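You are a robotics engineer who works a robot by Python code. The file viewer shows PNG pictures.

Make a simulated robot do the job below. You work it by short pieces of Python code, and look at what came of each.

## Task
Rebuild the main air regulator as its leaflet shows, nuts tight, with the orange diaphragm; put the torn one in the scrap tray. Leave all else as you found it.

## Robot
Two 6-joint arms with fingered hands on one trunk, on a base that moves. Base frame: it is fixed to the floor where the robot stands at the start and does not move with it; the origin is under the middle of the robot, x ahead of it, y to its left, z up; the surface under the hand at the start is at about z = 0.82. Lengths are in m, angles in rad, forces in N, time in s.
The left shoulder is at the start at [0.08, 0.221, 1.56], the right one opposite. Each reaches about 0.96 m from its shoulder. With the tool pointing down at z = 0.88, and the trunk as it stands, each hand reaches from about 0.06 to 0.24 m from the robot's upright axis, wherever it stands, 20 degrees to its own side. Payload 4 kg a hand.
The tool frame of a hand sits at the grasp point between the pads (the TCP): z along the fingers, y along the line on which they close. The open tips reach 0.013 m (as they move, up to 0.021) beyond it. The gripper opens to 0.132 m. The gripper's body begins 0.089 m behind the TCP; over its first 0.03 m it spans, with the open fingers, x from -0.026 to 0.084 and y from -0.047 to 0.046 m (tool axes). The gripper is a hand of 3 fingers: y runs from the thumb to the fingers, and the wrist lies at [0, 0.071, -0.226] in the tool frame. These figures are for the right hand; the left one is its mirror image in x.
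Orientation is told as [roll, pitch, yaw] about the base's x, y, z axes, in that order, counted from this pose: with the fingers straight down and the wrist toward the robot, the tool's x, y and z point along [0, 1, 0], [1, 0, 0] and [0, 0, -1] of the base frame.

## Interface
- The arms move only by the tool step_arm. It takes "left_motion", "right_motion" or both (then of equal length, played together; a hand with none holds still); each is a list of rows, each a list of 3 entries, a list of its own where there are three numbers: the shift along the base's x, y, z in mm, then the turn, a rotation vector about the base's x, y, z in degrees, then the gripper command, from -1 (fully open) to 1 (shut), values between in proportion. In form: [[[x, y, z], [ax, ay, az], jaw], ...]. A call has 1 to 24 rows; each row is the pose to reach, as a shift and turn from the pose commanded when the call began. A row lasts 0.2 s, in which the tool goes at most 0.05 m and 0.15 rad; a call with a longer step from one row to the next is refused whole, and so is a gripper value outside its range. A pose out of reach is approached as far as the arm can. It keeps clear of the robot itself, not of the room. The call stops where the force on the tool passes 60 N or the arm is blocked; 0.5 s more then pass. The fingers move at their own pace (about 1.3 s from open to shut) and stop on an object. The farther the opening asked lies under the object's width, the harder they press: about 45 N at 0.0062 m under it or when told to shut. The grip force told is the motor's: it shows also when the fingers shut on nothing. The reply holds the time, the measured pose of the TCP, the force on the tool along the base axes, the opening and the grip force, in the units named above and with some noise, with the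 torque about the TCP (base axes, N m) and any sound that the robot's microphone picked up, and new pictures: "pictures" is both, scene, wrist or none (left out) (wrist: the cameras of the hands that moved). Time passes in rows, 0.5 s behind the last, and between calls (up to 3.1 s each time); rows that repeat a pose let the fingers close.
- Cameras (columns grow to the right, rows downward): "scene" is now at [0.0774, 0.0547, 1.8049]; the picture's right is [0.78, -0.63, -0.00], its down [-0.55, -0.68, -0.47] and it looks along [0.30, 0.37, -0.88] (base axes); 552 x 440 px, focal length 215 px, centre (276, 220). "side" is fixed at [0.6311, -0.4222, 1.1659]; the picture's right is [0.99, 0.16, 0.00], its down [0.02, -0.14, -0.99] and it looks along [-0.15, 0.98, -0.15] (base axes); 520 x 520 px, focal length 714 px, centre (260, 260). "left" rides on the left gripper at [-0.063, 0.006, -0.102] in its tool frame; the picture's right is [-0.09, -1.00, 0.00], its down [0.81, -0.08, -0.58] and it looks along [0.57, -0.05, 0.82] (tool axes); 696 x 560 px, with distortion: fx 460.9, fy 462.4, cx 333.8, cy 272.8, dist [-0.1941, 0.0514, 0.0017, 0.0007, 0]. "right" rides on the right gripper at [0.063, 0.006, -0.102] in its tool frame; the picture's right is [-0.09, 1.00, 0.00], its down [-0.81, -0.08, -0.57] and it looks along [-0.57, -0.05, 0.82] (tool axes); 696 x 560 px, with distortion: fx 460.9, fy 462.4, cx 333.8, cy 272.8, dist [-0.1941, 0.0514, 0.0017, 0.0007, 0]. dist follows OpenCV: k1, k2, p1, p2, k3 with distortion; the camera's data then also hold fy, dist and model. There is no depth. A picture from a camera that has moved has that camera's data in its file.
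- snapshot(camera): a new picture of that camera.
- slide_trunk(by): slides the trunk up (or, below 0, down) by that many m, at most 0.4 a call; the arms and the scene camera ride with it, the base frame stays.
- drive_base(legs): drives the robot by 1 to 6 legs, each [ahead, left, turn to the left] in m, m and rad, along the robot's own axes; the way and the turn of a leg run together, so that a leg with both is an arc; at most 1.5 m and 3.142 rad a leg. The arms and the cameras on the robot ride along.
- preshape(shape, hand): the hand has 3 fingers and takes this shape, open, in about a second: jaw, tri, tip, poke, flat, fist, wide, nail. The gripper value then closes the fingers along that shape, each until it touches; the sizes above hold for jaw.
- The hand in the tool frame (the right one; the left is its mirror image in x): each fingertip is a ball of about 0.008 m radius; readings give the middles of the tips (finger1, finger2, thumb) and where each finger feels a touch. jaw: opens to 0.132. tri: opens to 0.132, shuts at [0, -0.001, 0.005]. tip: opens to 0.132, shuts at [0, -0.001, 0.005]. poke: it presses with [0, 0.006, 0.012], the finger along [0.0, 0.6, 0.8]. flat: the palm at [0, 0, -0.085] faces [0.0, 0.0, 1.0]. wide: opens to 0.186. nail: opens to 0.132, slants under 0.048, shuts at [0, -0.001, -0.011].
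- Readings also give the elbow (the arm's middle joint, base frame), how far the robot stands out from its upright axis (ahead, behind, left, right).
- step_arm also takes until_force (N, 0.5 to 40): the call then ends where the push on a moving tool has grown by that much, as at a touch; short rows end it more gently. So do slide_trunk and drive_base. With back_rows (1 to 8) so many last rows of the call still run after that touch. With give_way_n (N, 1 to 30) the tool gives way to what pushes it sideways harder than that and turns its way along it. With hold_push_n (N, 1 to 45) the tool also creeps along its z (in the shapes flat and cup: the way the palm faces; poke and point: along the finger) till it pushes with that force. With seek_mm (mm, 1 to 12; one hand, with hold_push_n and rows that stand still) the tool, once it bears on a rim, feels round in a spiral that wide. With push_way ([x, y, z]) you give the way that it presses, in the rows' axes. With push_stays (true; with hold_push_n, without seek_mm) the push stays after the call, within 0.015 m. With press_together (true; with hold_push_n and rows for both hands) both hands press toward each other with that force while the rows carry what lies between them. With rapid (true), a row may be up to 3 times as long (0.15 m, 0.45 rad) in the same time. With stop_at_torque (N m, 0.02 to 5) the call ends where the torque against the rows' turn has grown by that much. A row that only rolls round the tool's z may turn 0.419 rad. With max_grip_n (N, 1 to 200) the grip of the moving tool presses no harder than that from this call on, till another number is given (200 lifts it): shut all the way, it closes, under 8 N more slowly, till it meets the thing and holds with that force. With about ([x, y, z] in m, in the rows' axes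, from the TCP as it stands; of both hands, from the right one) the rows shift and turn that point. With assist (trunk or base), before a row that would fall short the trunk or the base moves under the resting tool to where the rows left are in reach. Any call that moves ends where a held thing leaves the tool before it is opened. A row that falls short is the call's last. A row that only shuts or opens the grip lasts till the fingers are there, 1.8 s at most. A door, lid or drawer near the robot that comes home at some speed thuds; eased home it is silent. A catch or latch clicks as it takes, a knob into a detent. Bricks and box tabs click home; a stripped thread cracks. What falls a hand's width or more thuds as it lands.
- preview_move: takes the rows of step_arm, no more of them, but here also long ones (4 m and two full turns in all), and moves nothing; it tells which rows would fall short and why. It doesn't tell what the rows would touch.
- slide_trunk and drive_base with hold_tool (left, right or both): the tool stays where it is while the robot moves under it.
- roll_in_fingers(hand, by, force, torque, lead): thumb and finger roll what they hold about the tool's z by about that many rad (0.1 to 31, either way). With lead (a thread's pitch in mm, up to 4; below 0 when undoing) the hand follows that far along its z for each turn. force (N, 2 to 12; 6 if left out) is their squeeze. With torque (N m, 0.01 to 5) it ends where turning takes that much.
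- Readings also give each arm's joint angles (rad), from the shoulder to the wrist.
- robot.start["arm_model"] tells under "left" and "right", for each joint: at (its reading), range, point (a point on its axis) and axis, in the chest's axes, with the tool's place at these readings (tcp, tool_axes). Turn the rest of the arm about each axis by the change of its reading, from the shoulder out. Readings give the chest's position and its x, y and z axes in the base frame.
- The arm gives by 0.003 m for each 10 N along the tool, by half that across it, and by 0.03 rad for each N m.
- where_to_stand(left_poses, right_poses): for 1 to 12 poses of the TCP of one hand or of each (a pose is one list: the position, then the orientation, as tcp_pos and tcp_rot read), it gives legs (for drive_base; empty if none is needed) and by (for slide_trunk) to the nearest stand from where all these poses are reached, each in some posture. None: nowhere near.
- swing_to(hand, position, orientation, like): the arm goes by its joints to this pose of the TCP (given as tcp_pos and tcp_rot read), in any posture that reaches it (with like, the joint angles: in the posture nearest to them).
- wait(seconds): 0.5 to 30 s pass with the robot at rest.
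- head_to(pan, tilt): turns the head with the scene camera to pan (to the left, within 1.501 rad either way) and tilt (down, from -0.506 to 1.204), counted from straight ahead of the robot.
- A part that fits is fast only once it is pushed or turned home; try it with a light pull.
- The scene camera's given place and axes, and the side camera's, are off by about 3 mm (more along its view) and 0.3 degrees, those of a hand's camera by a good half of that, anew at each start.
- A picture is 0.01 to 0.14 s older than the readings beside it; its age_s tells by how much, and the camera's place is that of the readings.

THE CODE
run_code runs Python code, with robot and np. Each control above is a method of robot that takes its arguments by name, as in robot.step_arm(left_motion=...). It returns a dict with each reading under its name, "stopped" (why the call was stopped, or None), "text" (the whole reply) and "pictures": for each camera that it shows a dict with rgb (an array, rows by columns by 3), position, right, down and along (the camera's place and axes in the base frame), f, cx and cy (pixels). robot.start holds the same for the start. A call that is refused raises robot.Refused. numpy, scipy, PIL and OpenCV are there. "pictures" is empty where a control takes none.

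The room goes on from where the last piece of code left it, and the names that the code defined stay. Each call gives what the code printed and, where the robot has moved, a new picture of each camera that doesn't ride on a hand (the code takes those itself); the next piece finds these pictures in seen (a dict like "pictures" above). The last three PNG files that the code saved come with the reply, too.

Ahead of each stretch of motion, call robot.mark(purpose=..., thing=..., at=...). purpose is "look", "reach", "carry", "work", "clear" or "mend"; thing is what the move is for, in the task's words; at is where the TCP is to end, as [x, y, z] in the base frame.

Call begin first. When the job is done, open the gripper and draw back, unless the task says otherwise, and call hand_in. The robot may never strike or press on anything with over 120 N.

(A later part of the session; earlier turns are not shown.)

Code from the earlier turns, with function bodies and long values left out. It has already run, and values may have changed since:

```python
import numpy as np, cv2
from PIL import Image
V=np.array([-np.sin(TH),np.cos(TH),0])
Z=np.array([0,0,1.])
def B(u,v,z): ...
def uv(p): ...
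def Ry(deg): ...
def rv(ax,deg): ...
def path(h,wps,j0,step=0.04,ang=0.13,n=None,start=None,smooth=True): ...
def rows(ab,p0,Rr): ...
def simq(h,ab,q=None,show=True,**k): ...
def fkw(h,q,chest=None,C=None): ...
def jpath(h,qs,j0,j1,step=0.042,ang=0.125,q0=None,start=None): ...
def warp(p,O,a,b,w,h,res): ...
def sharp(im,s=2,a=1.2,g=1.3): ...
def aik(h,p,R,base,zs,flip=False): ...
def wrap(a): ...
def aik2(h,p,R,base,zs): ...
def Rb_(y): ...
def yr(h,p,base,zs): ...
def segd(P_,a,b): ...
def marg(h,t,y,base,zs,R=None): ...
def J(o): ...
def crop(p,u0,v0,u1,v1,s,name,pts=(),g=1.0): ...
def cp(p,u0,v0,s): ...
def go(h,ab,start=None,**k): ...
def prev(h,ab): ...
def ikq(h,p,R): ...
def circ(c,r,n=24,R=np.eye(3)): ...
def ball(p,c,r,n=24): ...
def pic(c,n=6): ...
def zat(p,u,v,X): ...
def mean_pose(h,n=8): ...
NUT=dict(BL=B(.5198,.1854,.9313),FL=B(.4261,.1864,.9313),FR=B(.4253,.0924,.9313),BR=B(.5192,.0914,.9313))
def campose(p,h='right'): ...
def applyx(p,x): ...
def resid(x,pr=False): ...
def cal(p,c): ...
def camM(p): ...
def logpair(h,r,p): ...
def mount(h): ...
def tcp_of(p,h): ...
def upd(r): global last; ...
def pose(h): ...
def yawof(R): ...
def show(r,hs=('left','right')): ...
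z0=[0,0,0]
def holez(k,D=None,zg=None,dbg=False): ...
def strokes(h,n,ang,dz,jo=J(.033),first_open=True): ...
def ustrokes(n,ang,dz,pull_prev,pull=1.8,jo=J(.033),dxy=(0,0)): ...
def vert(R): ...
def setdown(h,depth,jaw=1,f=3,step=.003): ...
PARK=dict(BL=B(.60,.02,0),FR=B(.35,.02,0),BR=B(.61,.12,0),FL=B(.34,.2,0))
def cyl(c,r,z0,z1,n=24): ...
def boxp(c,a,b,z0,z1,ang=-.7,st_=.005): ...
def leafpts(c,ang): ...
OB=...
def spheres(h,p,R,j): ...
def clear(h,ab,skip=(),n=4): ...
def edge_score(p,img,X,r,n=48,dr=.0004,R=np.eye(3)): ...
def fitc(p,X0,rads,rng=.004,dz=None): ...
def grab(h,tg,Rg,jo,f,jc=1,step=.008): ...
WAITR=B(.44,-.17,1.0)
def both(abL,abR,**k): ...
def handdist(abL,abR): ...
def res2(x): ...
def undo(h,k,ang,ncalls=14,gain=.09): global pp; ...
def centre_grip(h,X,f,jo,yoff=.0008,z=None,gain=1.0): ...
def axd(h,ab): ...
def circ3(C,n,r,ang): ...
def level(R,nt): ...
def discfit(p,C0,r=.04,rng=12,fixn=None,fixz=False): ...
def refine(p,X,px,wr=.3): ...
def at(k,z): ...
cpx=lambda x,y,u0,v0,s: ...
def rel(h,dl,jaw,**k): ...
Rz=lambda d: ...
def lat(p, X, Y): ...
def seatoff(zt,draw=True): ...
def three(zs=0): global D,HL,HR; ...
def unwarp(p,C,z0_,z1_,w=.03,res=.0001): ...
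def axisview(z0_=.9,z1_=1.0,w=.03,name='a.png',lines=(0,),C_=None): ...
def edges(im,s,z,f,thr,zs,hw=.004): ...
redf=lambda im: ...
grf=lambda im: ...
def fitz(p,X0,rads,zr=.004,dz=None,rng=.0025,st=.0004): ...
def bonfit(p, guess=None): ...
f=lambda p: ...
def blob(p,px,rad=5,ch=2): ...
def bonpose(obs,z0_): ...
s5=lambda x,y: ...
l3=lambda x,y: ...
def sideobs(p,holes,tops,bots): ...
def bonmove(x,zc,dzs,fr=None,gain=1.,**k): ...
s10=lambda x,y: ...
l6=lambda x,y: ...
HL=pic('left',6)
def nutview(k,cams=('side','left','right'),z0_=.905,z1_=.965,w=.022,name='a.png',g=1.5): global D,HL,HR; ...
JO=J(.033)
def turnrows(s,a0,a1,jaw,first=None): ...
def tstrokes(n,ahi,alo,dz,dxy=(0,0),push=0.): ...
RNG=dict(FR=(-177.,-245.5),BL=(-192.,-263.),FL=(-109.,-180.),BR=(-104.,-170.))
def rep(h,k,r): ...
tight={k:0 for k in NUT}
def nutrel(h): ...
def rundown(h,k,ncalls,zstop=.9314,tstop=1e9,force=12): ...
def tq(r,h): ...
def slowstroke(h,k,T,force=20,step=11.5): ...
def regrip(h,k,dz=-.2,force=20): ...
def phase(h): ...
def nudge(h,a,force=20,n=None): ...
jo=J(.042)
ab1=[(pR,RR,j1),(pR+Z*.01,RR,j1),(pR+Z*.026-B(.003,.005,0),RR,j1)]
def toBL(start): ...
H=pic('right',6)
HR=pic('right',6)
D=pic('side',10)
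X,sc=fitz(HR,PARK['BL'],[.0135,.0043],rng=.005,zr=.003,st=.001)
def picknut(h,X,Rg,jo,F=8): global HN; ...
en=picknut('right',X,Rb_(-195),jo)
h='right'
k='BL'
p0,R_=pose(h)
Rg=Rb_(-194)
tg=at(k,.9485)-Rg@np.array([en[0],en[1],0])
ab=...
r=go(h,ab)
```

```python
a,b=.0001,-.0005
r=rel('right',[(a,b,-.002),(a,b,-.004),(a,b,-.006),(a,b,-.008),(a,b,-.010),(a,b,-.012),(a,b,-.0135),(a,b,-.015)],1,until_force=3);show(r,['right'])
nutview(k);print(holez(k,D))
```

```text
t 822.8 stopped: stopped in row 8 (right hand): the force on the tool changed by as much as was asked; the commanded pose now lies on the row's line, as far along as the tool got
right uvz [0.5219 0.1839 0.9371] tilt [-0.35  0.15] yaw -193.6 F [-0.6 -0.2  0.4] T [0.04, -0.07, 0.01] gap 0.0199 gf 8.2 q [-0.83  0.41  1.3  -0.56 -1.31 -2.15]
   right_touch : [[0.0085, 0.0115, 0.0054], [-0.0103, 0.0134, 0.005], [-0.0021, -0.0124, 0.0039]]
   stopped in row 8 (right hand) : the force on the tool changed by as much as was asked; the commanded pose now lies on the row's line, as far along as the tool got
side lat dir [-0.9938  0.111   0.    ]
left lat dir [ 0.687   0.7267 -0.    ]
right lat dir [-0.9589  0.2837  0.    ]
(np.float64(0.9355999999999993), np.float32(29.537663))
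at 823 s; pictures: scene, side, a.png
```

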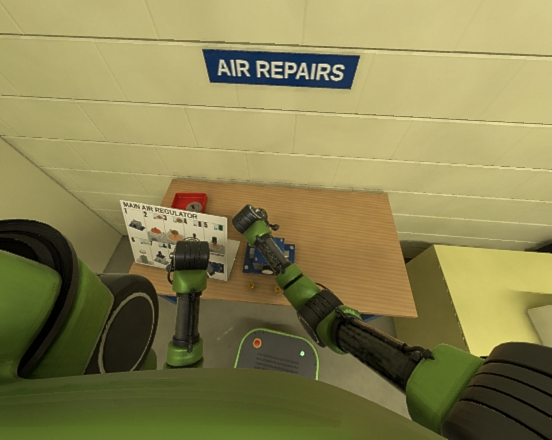

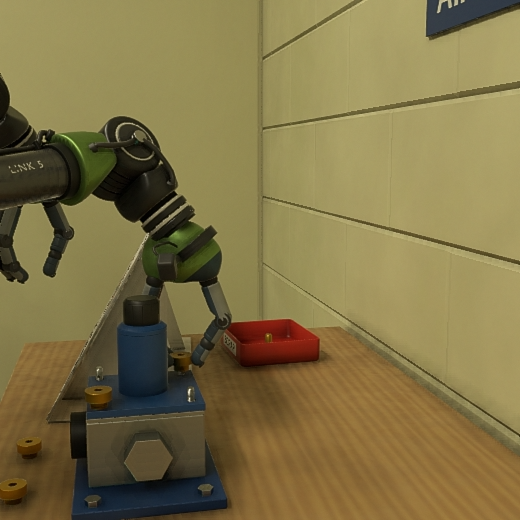

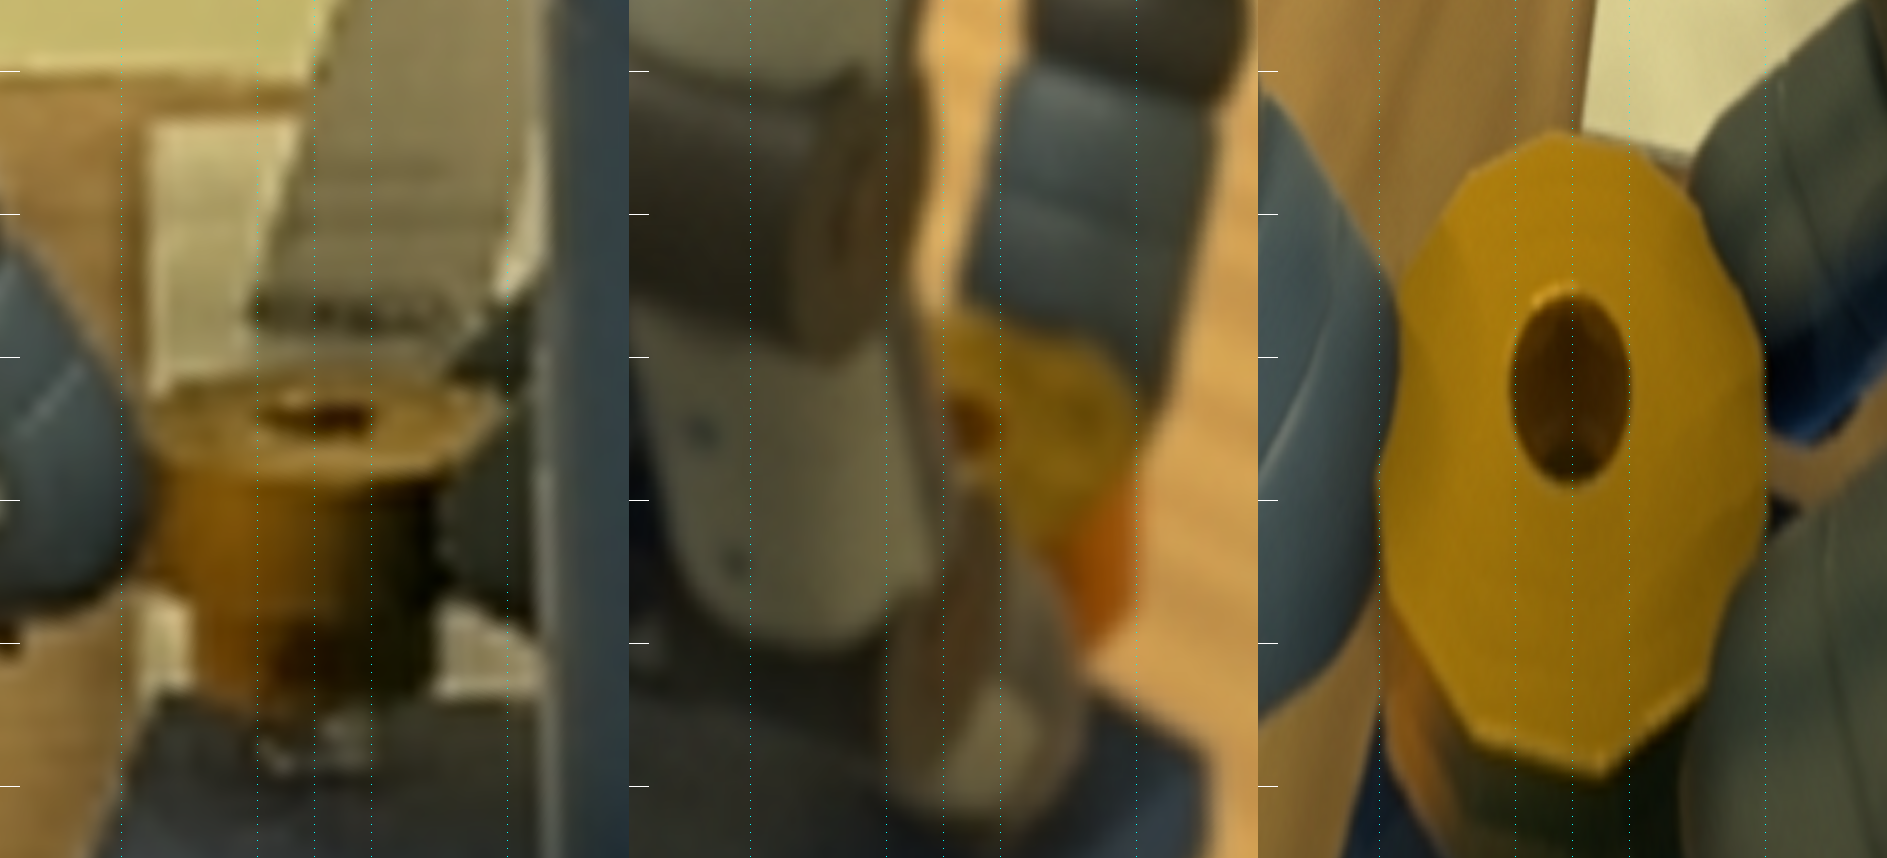

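```python
def sweep(h,k):
    ab=[(at(k,.932),Rb_(y),J(.034)) for y in np.linspace(*RNG[k],9)]
    o='left' if h=='right' else 'right';po=[(*pose(o),J(.04))]
    print(clear(h,ab,skip=('studs',),n=5),handdist(*((po,ab) if h=='right' else (ab,po))),axd(h,ab))
sweep(h,k)
def startrows(h,k,e,push=.9):
    p0,R_=pose(h);y0=yawof(R_);ahi,alo=round(RNG[k][0]-y0,1),round(RNG[k][1]-y0,1)
    c=R_@np.array([e[0],e[1]-.0008,0])*1000;c[2]=0;m=int(np.ceil(abs(alo)/8.2));out=[]
    for i in range(1,m+1):
        a=alo*i/m;s=c-Rz(a)@c-Z*push;out.append([s.round(2).tolist(),[0,0,round(a,2)],1])
    out.append([out[-1][0],out[-1][1],JO])
    s=[round(c[0],2),round(c[1],2),round(-.3-.5*(e[2]*1000-.6),2)]
    out+=turnrows(s,alo,ahi,JO,first=s)+[[s,[0,0,ahi],1]]
    s2=[s[0],s[1],round(s[2]-push,2)];out+=turnrows(s2,ahi,alo,1,first=s2)+[[s2,[0,0,alo],JO]]
    s3=[s[0],s[1],round(s[2]-.25,2)];out+=turnrows(s3,alo,ahi,JO,first=s3)+[[s3,[0,0,ahi],1]]
    return out,-alo+ahi-alo
e,R,sc=nutrel(h);print(e);rw,tt=startrows(h,k,e);print(len(rw))
if len(rw)>24:
    n1=[i for i,x in enumerate(rw) if x[2]==1 and rw[i-1][2]!=1 and i>0][0];rw=rw[:n1+1];tt=-rw[n1-5][1][2];print('cut',len(rw),tt)
print(robot.preview_move(right_motion=rw)['text'].split('\n')[0])
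```

```text
[(0.006, 'bonnet', 'k2', 0), (0.007, 'plate', 'tip', 8), (0.014, 'body', 'tip', 8), (0.028, 'leaf', 'wrist', 8), (0.082, 'nFRs', 'k2', 0)] (np.float64(0.052), 3, 'box', 'wrist') [0.078, 0.07, 0.061, 0.053, 0.046, 0.039, 0.034, 0.031, 0.03]
[-0.0001  0.0022 -0.0005]
25
cut 15 69.4
every row is in reach
at 823 s; pictures: scene, side
```

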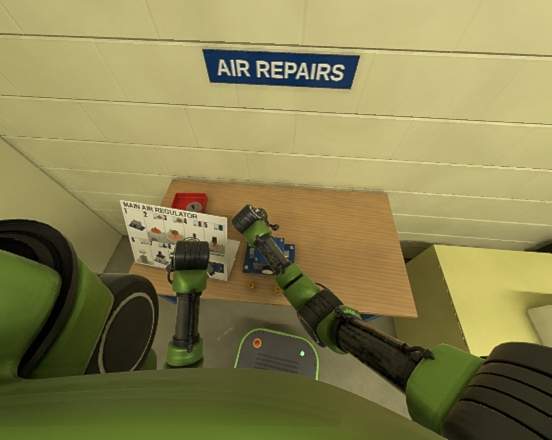

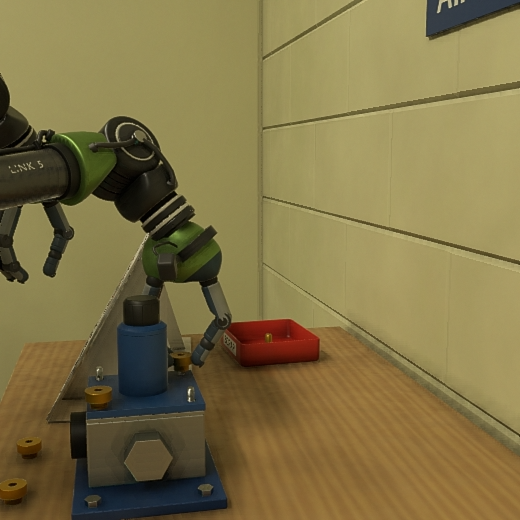

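```python
robot.mark(purpose='work',thing='nut (back left)',at=at(k,.931).tolist())
r=upd(robot.step_arm(right_motion=rw,max_grip_n=11));tight[k]+=tt;z1=rep(h,k,r)
if not r['stopped']:
    y0=yawof(pose(h)[1]);alo=round(RNG[k][1]-RNG[k][0],1)
    r=upd(robot.step_arm(right_motion=tstrokes(2,0.,alo,-.22,push=.8),max_grip_n=11));tight[k]+=-2*alo;z2=rep(h,k,r)
    if not r['stopped'] and z2<=.9353:
        r=rundown(h,k,11,zstop=.9310,tstop=1560)
nutview(k)
```

```text
t 828.1 69 nut z 0.9353 (33) [0.521  0.1835 0.9359] yaw -192.2 F [ 0.2 -0.8  0.2] Tz 0.05 gap 0.0212 [] None
t 835.6 211 nut z 0.9349 (32) [0.5228 0.1841 0.937 ] yaw -192.1 F [ 0.9  1.5 -0.3] Tz 0.06 gap 0.021 [] None
e [0.8 1.4 0. ] t 842.8 353 nut z 0.9344 (35) [0.5214 0.1831 0.9356] yaw -192.4 F [ 1.4 -0.6 -0.2] Tz 0.0 gap 0.0212 [] None
e [ 0.2  1.5 -0.5] t 850.2 495 nut z 0.9341 (34) [0.5205 0.1841 0.9375] yaw -192.5 F [ 0.8  0.2 -1. ] Tz -0.05 gap 0.0186 [] None
e [0.  1.1 0.5] t 857.8 637 nut z 0.9335 (27) [0.5209 0.1818 0.9338] yaw -192.4 F [ 1.9 -0.4 -0.1] Tz -0.02 gap 0.0181 [] None
e [ 0.4  1.7 -0.5] t 865.3 779 nut z 0.9332 (37) [0.5214 0.182  0.934 ] yaw -192.4 F [ 0.2  0.  -0.6] Tz -0.02 gap 0.0183 [] None
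e [0.8 2.1 0. ] t 873.2 921 nut z 0.9325 (33) [0.521 0.183 0.935] yaw -192.2 F [2.6 0.5 0.3] Tz 0.05 gap 0.0184 [] None
e [-0.1  1.4  0.5] t 880.4 1063 nut z 0.9322 (33) [0.5205 0.1834 0.9362] yaw -192.3 F [-1.5 -0.5  0.5] Tz 0.0 gap 0.0218 [] None
e [0.1 0.3 1.5] t 887.7 1205 nut z 0.9320 (37) [0.5199 0.1838 0.9336] yaw -192.0 F [-1.2  0.5  0.1] Tz 0.03 gap 0.0182 [] None
e [ 0.1 -0.1  1.5] t 895.3 1347 nut z 0.9316 (35) [0.5215 0.1805 0.9333] yaw -192.1 F [ 1.2 -0.6  0.5] Tz -0.01 gap 0.0214 [] None
e [-1.   1.3 -0.5] t 902.5 1489 nut z 0.9310 (30) [0.5208 0.1826 0.9343] yaw -192.2 F [-1.3 -0.5  0.9] Tz -0.05 gap 0.0213 [] None
side lat dir [-0.9938  0.111   0.    ]
left lat dir [ 0.6869  0.7267 -0.    ]
right lat dir [-0.9622  0.2722  0.    ]
at 902 s; pictures: scene, side, a.png
```

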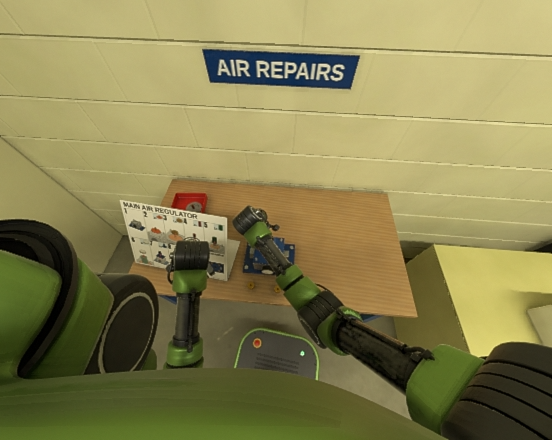

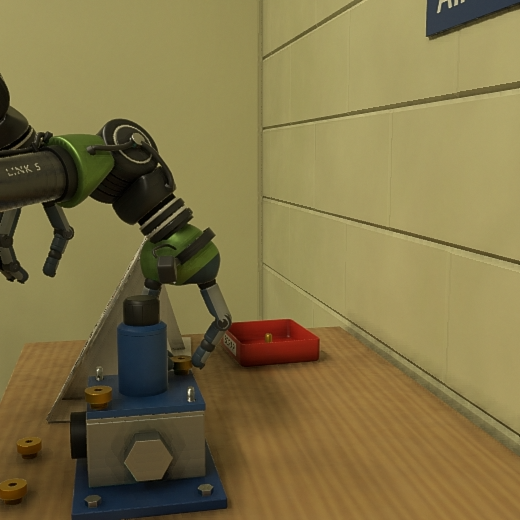

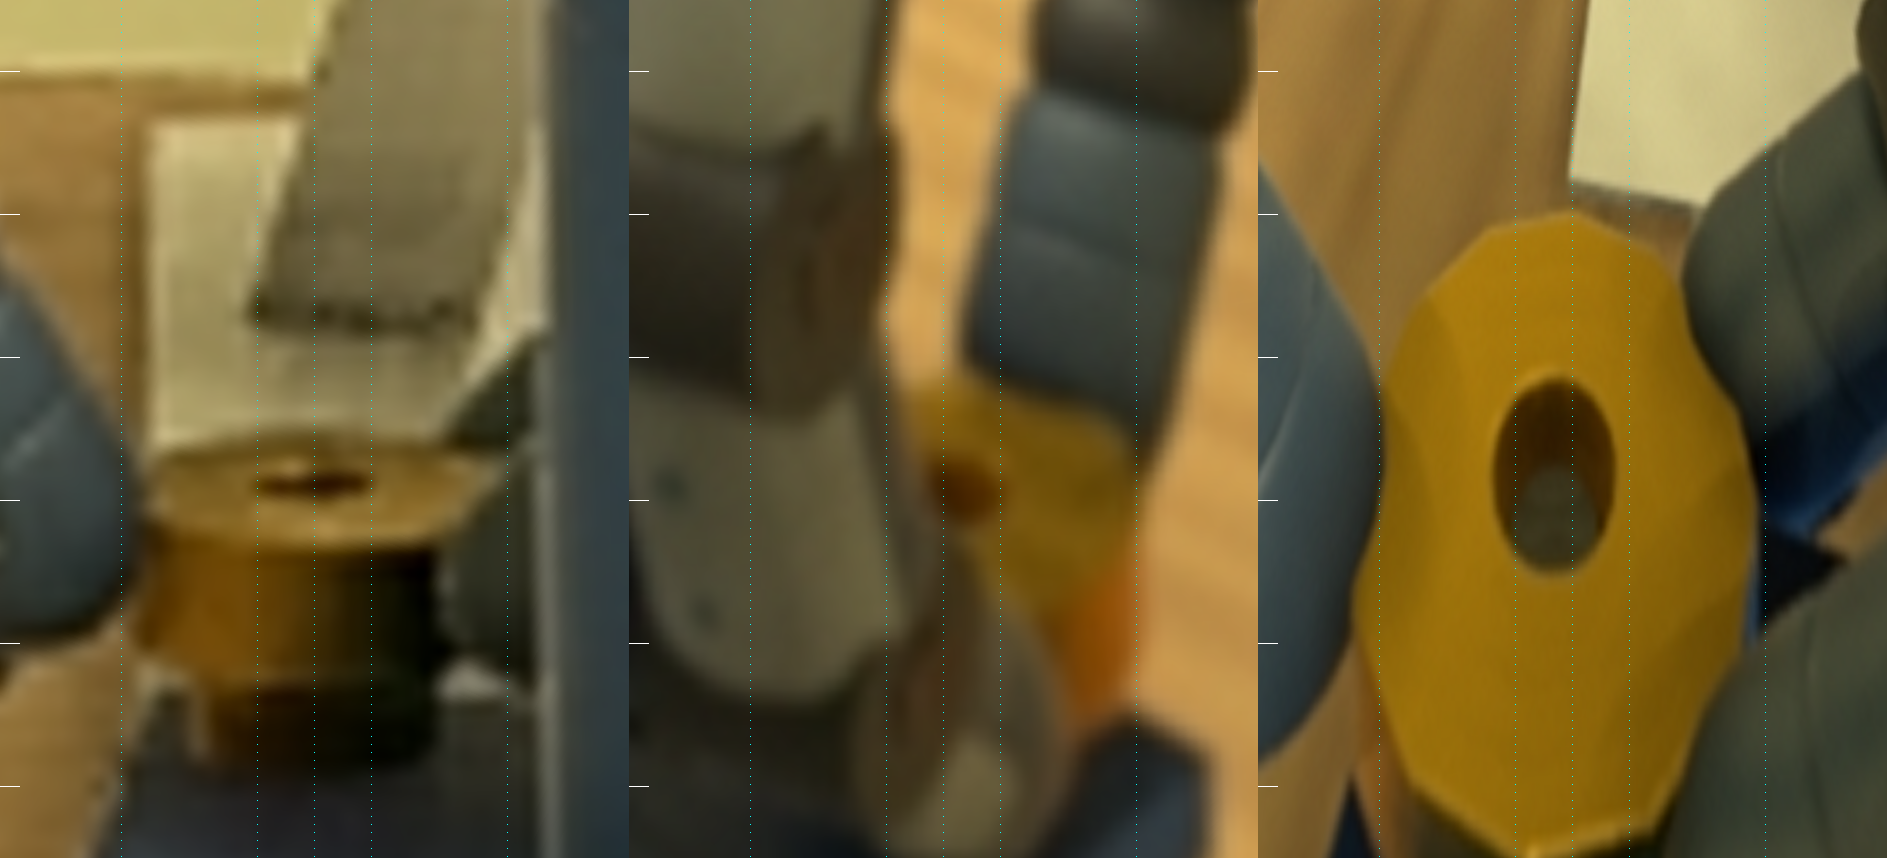

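```python
def finish(h,k,n=5):
    for i in range(n):
        r=slowstroke(h,k,.15)
        if r['stopped']: break
        if r[h+'_torque'][2]>.22: return r
        regrip(h,k)
    return r
r=finish(h,k)
if r['stopped'] and yawof(pose(h)[1])-10>RNG[k][1]-4:
    print(phase(h)[:2]);r,ph=nudge(h,-10)
    crop(ph[2],250,150,440,320,4,'a.png')
```

```text
t 904.5 turned 70.6 1560 yaw -262.8 T [0.02, 0.06, 0.02] F [-5.9, -0.7, -0.1] gap 0.0206 None []
t 908.5 1560 nut z 0.9426 (27) [0.5214 0.1831 0.9337] yaw -192.3 F [0.1 0.8 0.3] Tz -0.01 gap 0.0197 [] None
t 911.5 turned 70.7 1631 yaw -263.0 T [0.04, 0.04, 0.03] F [-2.6, -2.0, 0.3] gap 0.0194 None []
t 915.5 1631 nut z 0.9306 (30) [0.5224 0.1831 0.9333] yaw -192.0 F [ 1.5 -0.4 -0.2] Tz -0.02 gap 0.019 [] None
t 918.7 turned 68.6 1699 yaw -260.7 T [0.04, 0.01, 0.03] F [-2.0, 0.7, 0.3] gap 0.0184 stopped in row 7 (right hand): the torque grew by the amount asked; the commanded pose is now the measured one []
at 919 s; pictures: scene, side
```

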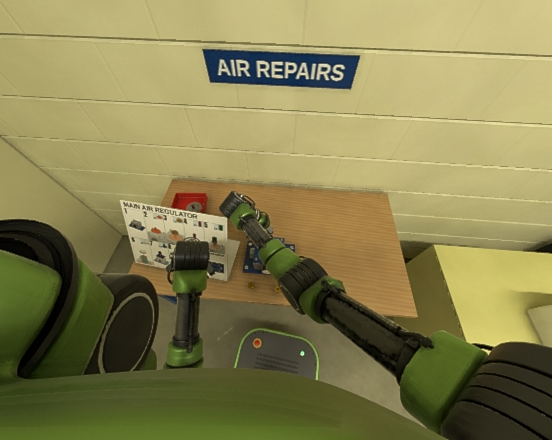

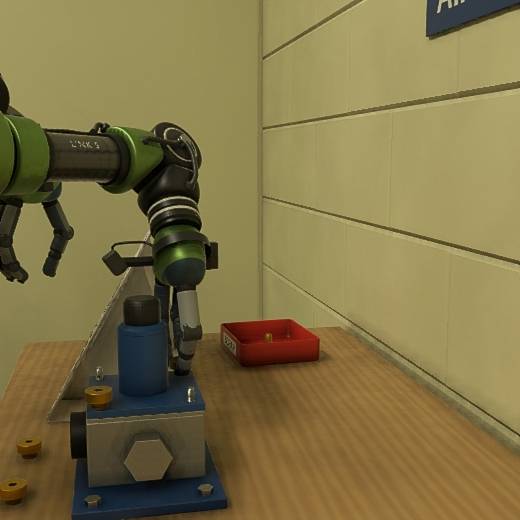

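```python
def regrip2(h,k,yaw,force=20):
    y0=yawof(pose(h)[1]);a=round(yaw-y0,1);s=[0,0,0]
    r=upd(robot.step_arm(**{h+'_motion':[[z0,z0,JO]]+turnrows(s,0,a,JO)+[[s,[0,0,a],1]]},max_grip_n=force));rep(h,k,r);return r
r=regrip2(h,k,-214)
print(phase(h)[:2]);r,ph=nudge(h,-10)
crop(ph[2],250,150,440,320,4,'a.png');
```

```text
t 922.5 1699 nut z 0.9426 (29) [0.5192 0.182  0.9324] yaw -214.0 F [ 2.1 -0.9  0.1] Tz 0.0 gap 0.0191 [] None
(np.float64(25.0), np.float64(0.7))
t 923.4 yaw -223.4 phase (np.float64(29.5), np.float64(0.5)) T [0.03, -0.01, 0.16] F [4.0, -0.5, -0.1] None [('right_mean force', [3.16, -0.77, 0.12])]
at 923 s; pictures: scene, side, a.png
```

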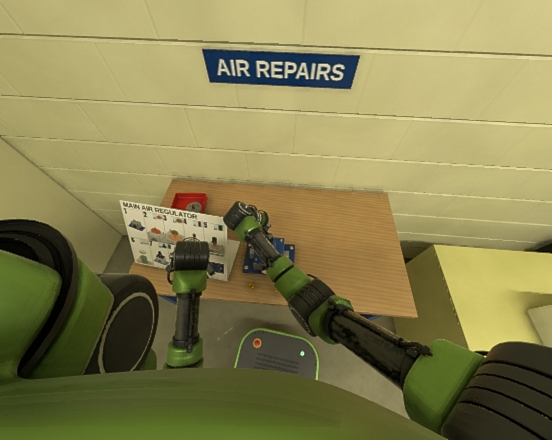

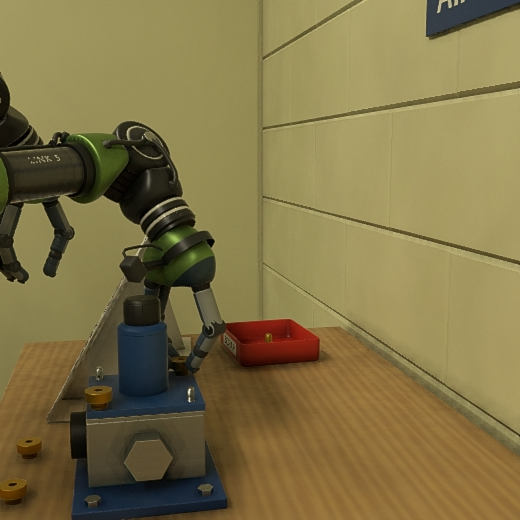

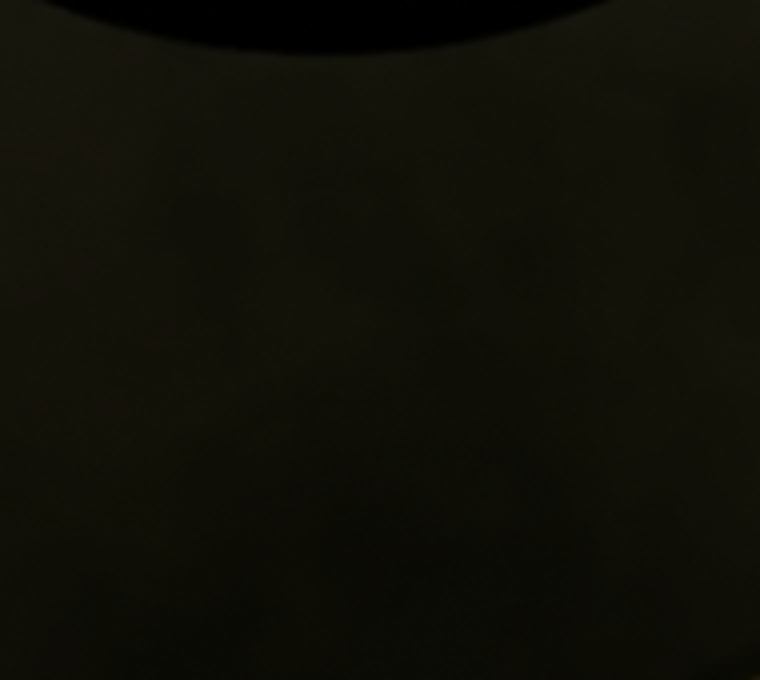

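```python
def nudge2(h,a,force=20):
    m=max(1,int(np.ceil(abs(a)/5)))
    r=upd(robot.step_arm(**{h+'_motion':[[z0,[0,0,round(a*i/m,2)],1] for i in range(1,m+1)]+[[z0,[0,0,a],1]]*2},max_grip_n=force));tight[k]-=a
    print('t',r['time_s'],'yaw %.1f'%yawof(pose(h)[1]),'T',r[h+'_torque'],'F',r[h+'_contact_force'],r['stopped'],[(x,r[x]) for x in r if 'mean' in x and h in x or 'lean' in x or 'sound' in x or 'heard' in x or 'micro' in x],r[h+'_touch'])
    return r
r=nudge2(h,-6)
```

```text
t 924.3 yaw -229.3 T [-0.02, 0.0, 0.19] F [4.3, -0.3, -0.7] None [('right_mean force', [2.91, -0.79, 0.0])] [[0.0089, 0.0081, 0.0053], [-0.0075, 0.0131, 0.0052], [0.0016, -0.0137, 0.0025]]
at 924 s; pictures: scene, side
```

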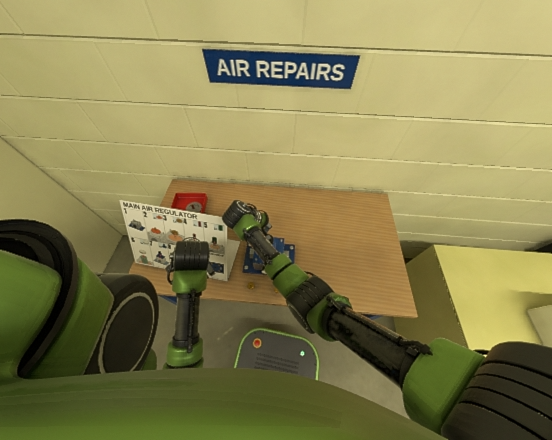

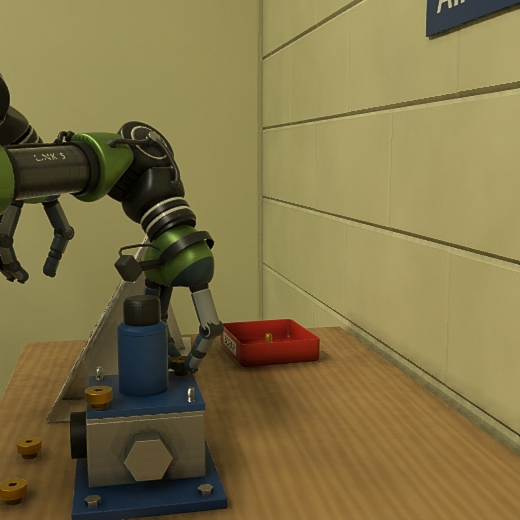

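```python
Da=pic('side',12);La=pic('left',8)
r=nudge2(h,-8)
Db=pic('side',12);Lb=pic('left',8)
Image.fromarray(np.vstack([np.hstack([crop(p,160,345,205,385,18,None,g=2.2) for p in (Da,Db)]),np.hstack([crop(p,315,420,369,468,15,None,g=1.6) for p in (La,Lb)])])).save('a.png')
```

```text
t 925.4 yaw -237.5 T [0.01, 0.03, 0.24] F [0.7, -2.7, 0.0] None [('right_mean force', [0.92, -2.85, -0.05])] [[0.0067, 0.0088, 0.0042], [-0.0079, 0.0141, 0.005], [-0.0004, -0.0112, 0.0027]]
at 925 s; pictures: scene, side, a.png
```

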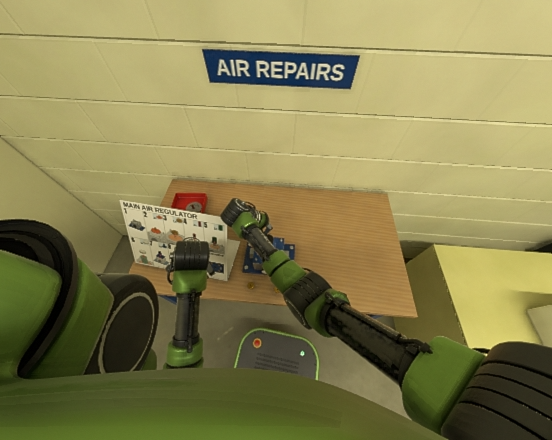

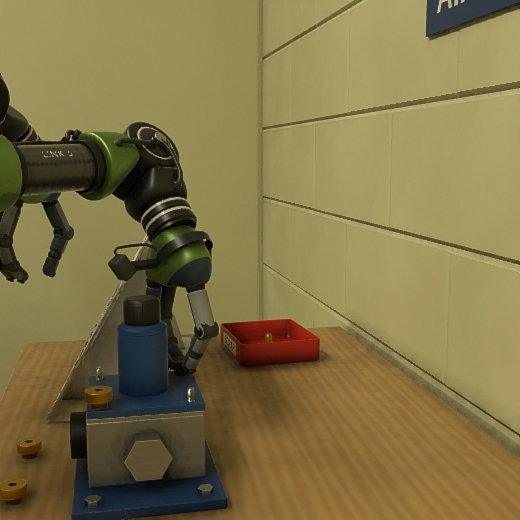

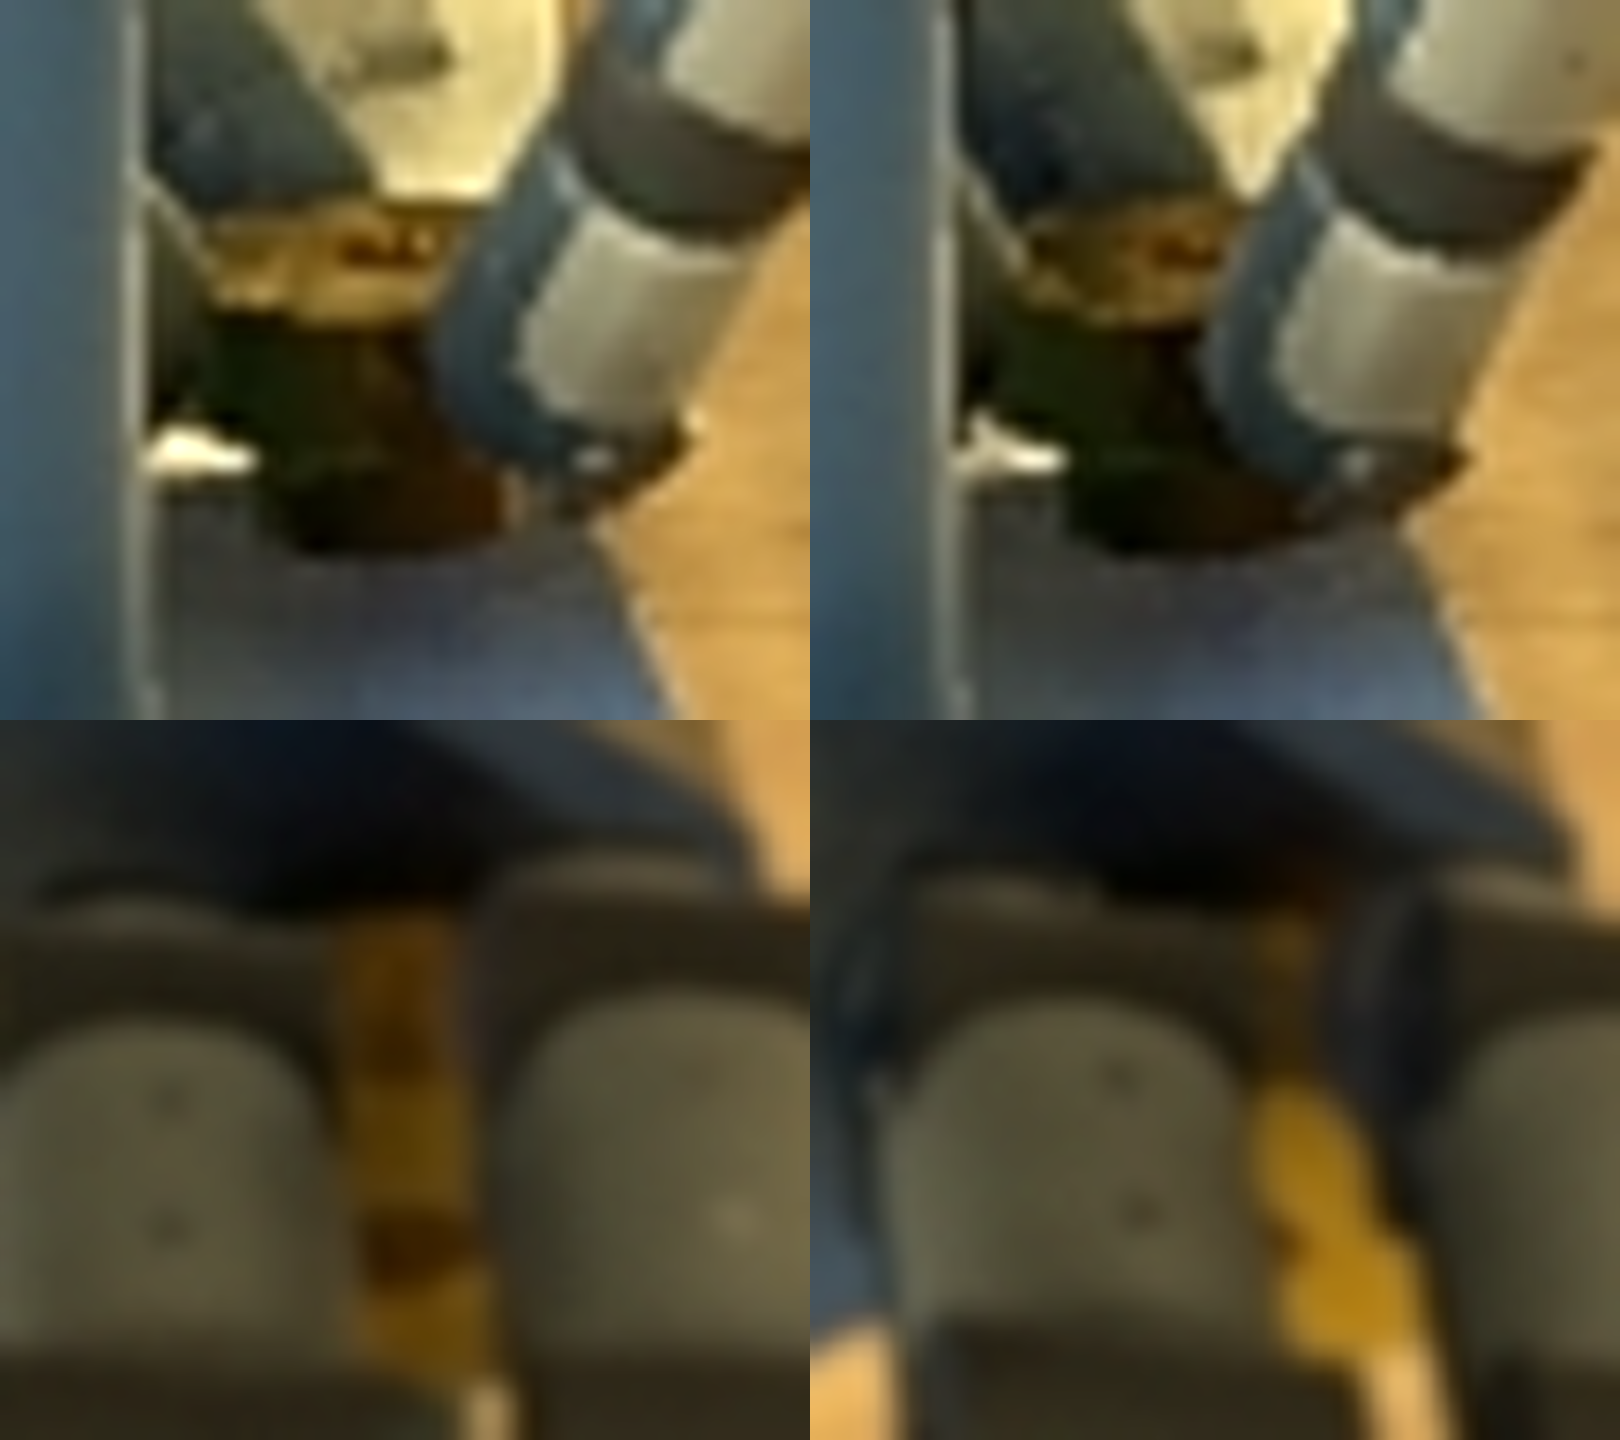

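```python
r=nudge2(h,-10)
H=pic('right',6);Image.fromarray(f(H)).save('a.png')
```

```text
t 926.3 yaw -247.9 T [0.02, 0.02, 0.07] F [-4.3, -5.7, -0.2] None [('right_mean force', [-3.23, -6.04, -0.08])] [[0.0061, 0.0063, 0.0032], [-0.0081, 0.014, 0.0052], [-0.003, -0.0118, 0.003]]
at 926 s; pictures: scene, side, a.png
```

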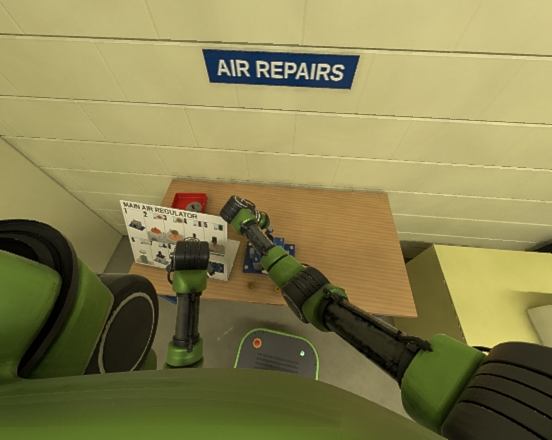

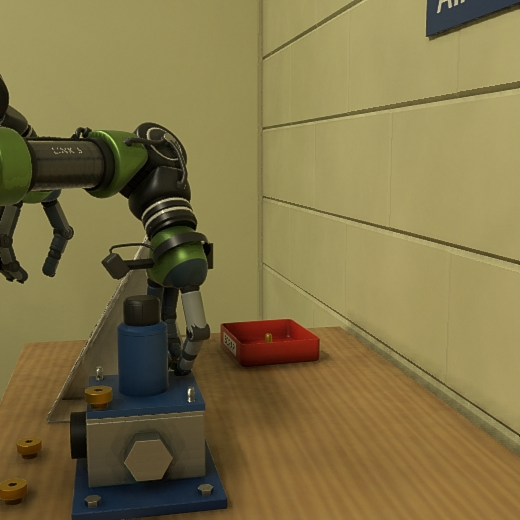

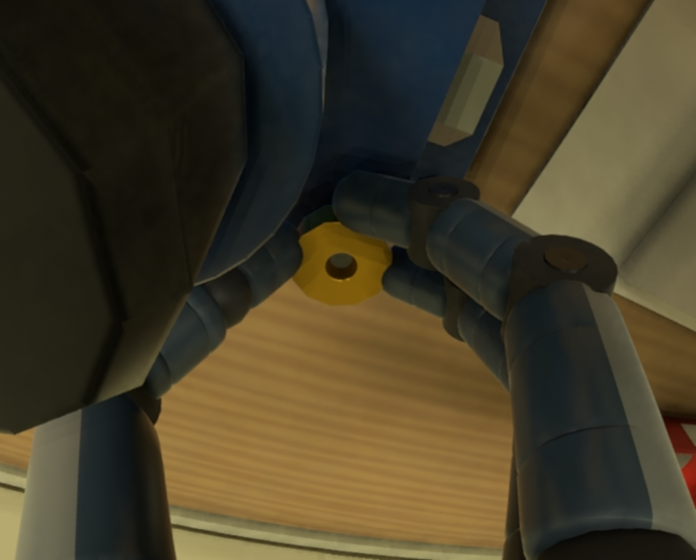

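```python
print([l for l in r['text'].split('\n') if not l.startswith(('left','right'))])
H=pic(h,6);p,R=tcp_of(H,h)
X,sc=fitz(H,p+R@np.array([-.002,.001,.001]),[.0135,.0043],rng=.003,zr=.003,st=.0005);e=R.T@(X-p);print(e,sc,phase(h)[:2])
s=(R@np.array([e[0],e[1]-.001,e[2]-.0006])*1000).round(2).tolist();print(s)
crop(H,250,150,440,330,5,'a.png',[circ(X,.0135,20),circ(X,.0043,10)]);
```

```text
['time_s: 926.3', 'trunk travel left (down, up): [-0.732, 0.108]', 'robot x, y, heading: [-0.0317, 0.0759, 0.257]', 'stands out: [0.545, 0.29, 0.368, 0.321]', 'chest position: [-0.0298, 0.0775, 1.4788]', 'chest axes: [[0.967, 0.2548, -0.0009], [-0.2548, 0.967, -0.0007], [0.0007, 0.0009, 1.0]]', 'head pan, tilt: [0.201, 1.002]']
[-0.0048  0.0011  0.0005] 13.132312949807766 (np.float64(27.0), np.float64(19.5))
[3.41, 3.42, 0.09]
at 926 s; pictures: a.png
```

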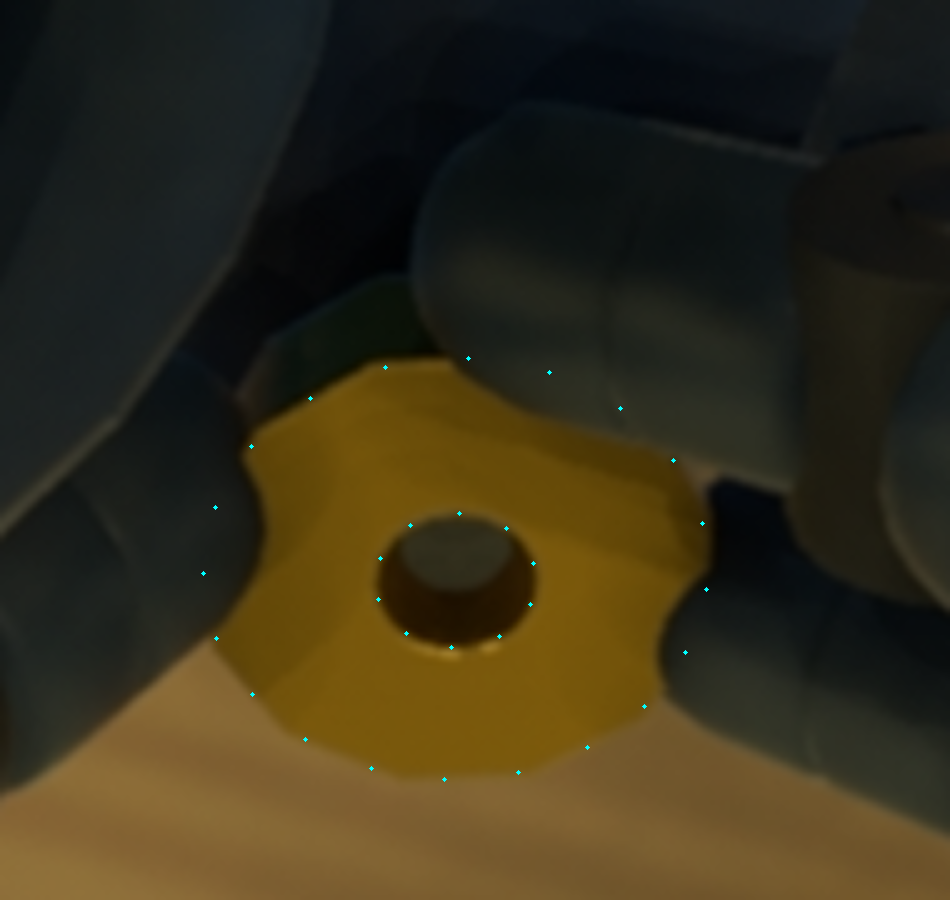

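```python
robot.mark(purpose='work',thing='nut (back left)',at=at(k,.931).tolist())
s1=[1.6,1.6,0]
r=upd(robot.step_arm(right_motion=[[z0,z0,JO],[s1,[0,0,3],JO]]))
H=pic(h,6);p,R=tcp_of(H,h)
X,sc=fitz(H,p+R@np.array([0,.001,.001]),[.0135,.0043],rng=.004,zr=.003,st=.0005);e=R.T@(X-p);print(e,sc)
s=(R@np.array([e[0],e[1]-.0008,e[2]-.0006])*1000).round(2).tolist();print(s)
if sc>9 and max(map(abs,s))<4:
    r=upd(robot.step_arm(right_motion=[[s,z0,JO],[s,z0,1]],max_grip_n=20));show(r,[h])
    ph0=phase(h);print(ph0[:2],nutrel(h)[0])
    r,ph=nudge(h,-10);print(r[h+'_touch'])
    Image.fromarray(np.hstack([crop(q[2],250,150,440,330,4,None,g=1.4) for q in (ph0,ph)])).save('a.png')
```

```text
[0.0005 0.0005 0.    ] 15.379726099322168
[-0.13, -0.57, 0.6]
t 930.4 stopped: None
right uvz [0.5224 0.1824 0.9325] tilt [-0.12  0.21] yaw -244.9 F [ 1.  -1.6  0.4] T [0.05, 0.05, 0.08] gap 0.0217 gf 20.0 q [-0.86  0.61  0.98 -0.68 -1.77 -1.35]
   right_touch : [[0.0079, 0.0134, 0.0043], [-0.0095, 0.0137, 0.0043], [0.0014, -0.0104, 0.0029]]
(np.float64(25.5), np.float64(26.0)) [0.0006 0.0025 0.001 ]
t 931.4 yaw -254.8 phase (np.float64(26.0), np.float64(24.5)) T [0.02, 0.01, 0.04] F [-1.4, -2.1, 0.3] None [('right_mean force', [-0.53, -2.85, 0.21])]
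[[0.0078, 0.0115, 0.0046], [-0.0105, 0.0125, 0.0048], [-0.0014, -0.0114, 0.0027]]
at 931 s; pictures: scene, side, a.png
```

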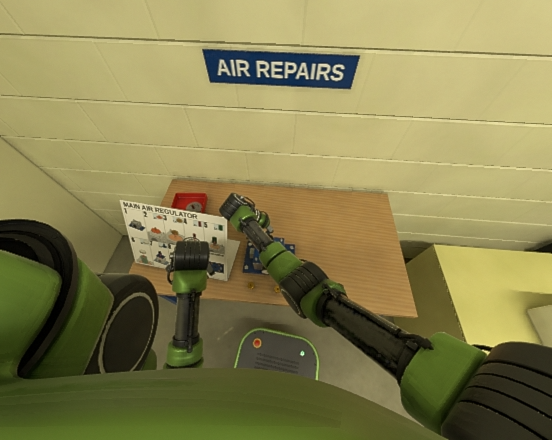

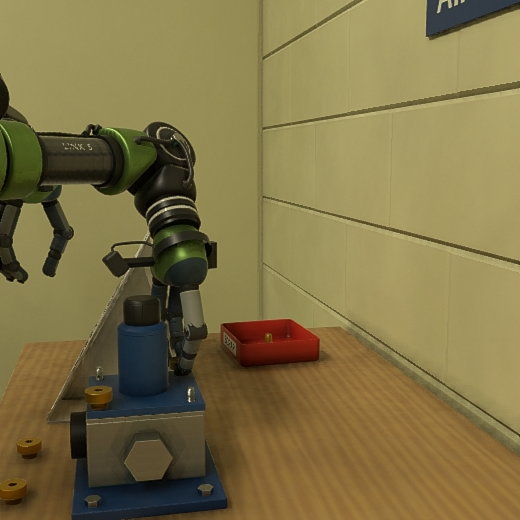

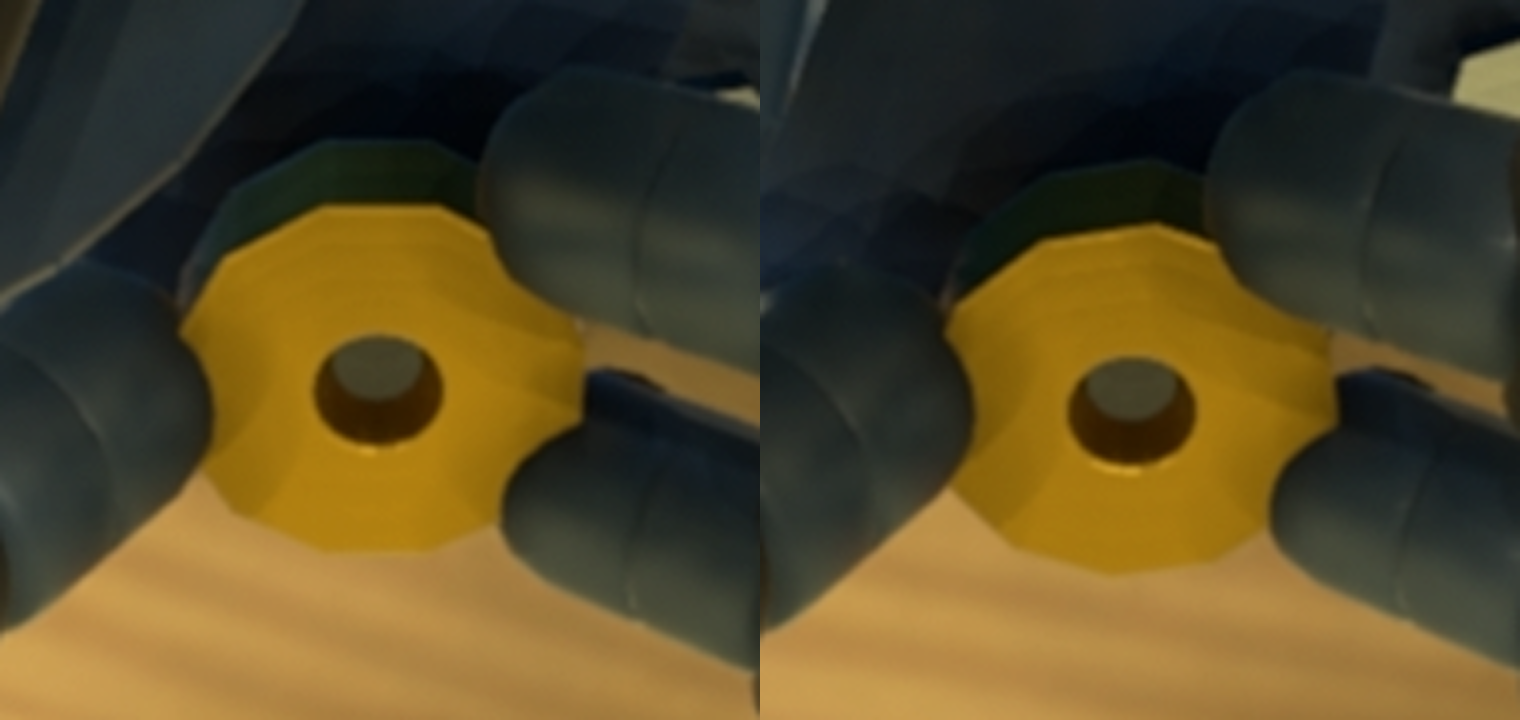

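```python
print(uv(WAITR));OB['nBLs']=cyl(NUT['BL'],.0137,.912,.931)
pR,RR=pose('right');j1=J(.037);jo=J(.042)
ab1=[(pR,RR,j1),(pR+Z*.01,RR,j1),(pR+Z*.026+B(.005,.002,0),RR,j1)]
def retR(start): return path('right',[(B(.575,.165,.975),Rb_(-240),j1),(B(.575,.05,1.0),Rb_(-218),J(.05)),(WAITR,Rb_(-200),J(.06))],j1,start=start,step=.042)
ab2=retR(ab1[-1][:2])
for ab in (ab1,ab2): print(len(ab),clear('right',ab),axd('right',ab))
prev('right',ab1+ab2)
for p,R,j in ab1+ab2: print(uv(p),end=' ')
tg=PARK['FL'].copy();tg[2]=.862
def toFL(): return path('left',[(B(.335,.26,.965),Rb_(-132),jo),(tg+Z*.035+V*.006,Rb_(-125),jo),(tg,Rb_(-125),jo)],J(.034),step=.04)
abL=toFL();print('\n',len(abL),clear('left',abL),axd('left',abL))
pad=[(*pose('left'),J(.034))]*4
print(handdist(pad+abL,ab2))
```

```text
[ 0.44 -0.17  1.  ]
3 [(0.004, 'nBLs', 'tip', 0), (0.007, 'plate', 'tip', 0), (0.014, 'body', 'tip', 0), (0.014, 'studs', 'tip', 0)] [0.033, 0.042, 0.056]
13 [(0.018, 'nBLs', 'tip', 0), (0.025, 'studs', 'tip', 0), (0.037, 'plate', 'tip', 0), (0.041, 'bonnet', 'k2', 0)] [0.062, 0.076, 0.091, 0.12, 0.16, 0.196, 0.226, 0.258, 0.293, 0.329, 0.367, 0.406, 0.426]
16 every row is in reach
[0.5193 0.1815 0.9325] [0.5193 0.1815 0.9425] [0.5243 0.1835 0.9585] [0.5382 0.1789 0.9623] [0.5626 0.1699 0.97  ] [0.58   0.1605 0.978 ] [0.5868 0.1287 0.9881] [0.5837 0.0839 0.9969] [0.573 0.045 1.   ] [0.5595 0.0118 1.    ] [ 0.5447 -0.0218  1.    ] [ 0.5278 -0.0555  1.    ] [ 0.508 -0.089  1.   ] [ 0.4844 -0.122   1.    ] [ 0.4561 -0.1542  1.    ] [ 0.44 -0.17  1.  ] 
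 8 [(0.016, 'nFL', 'tip', 7), (0.038, 'body', 'tip', 7), (0.046, 'studs', 'box', 7), (0.049, 'plate', 'k1', 7)] [0.215, 0.211, 0.208, 0.204, 0.199, 0.193, 0.187, 0.182]
(np.float64(0.091), 0, 'box', 'fore')
at 931 s; pictures: scene, side
```

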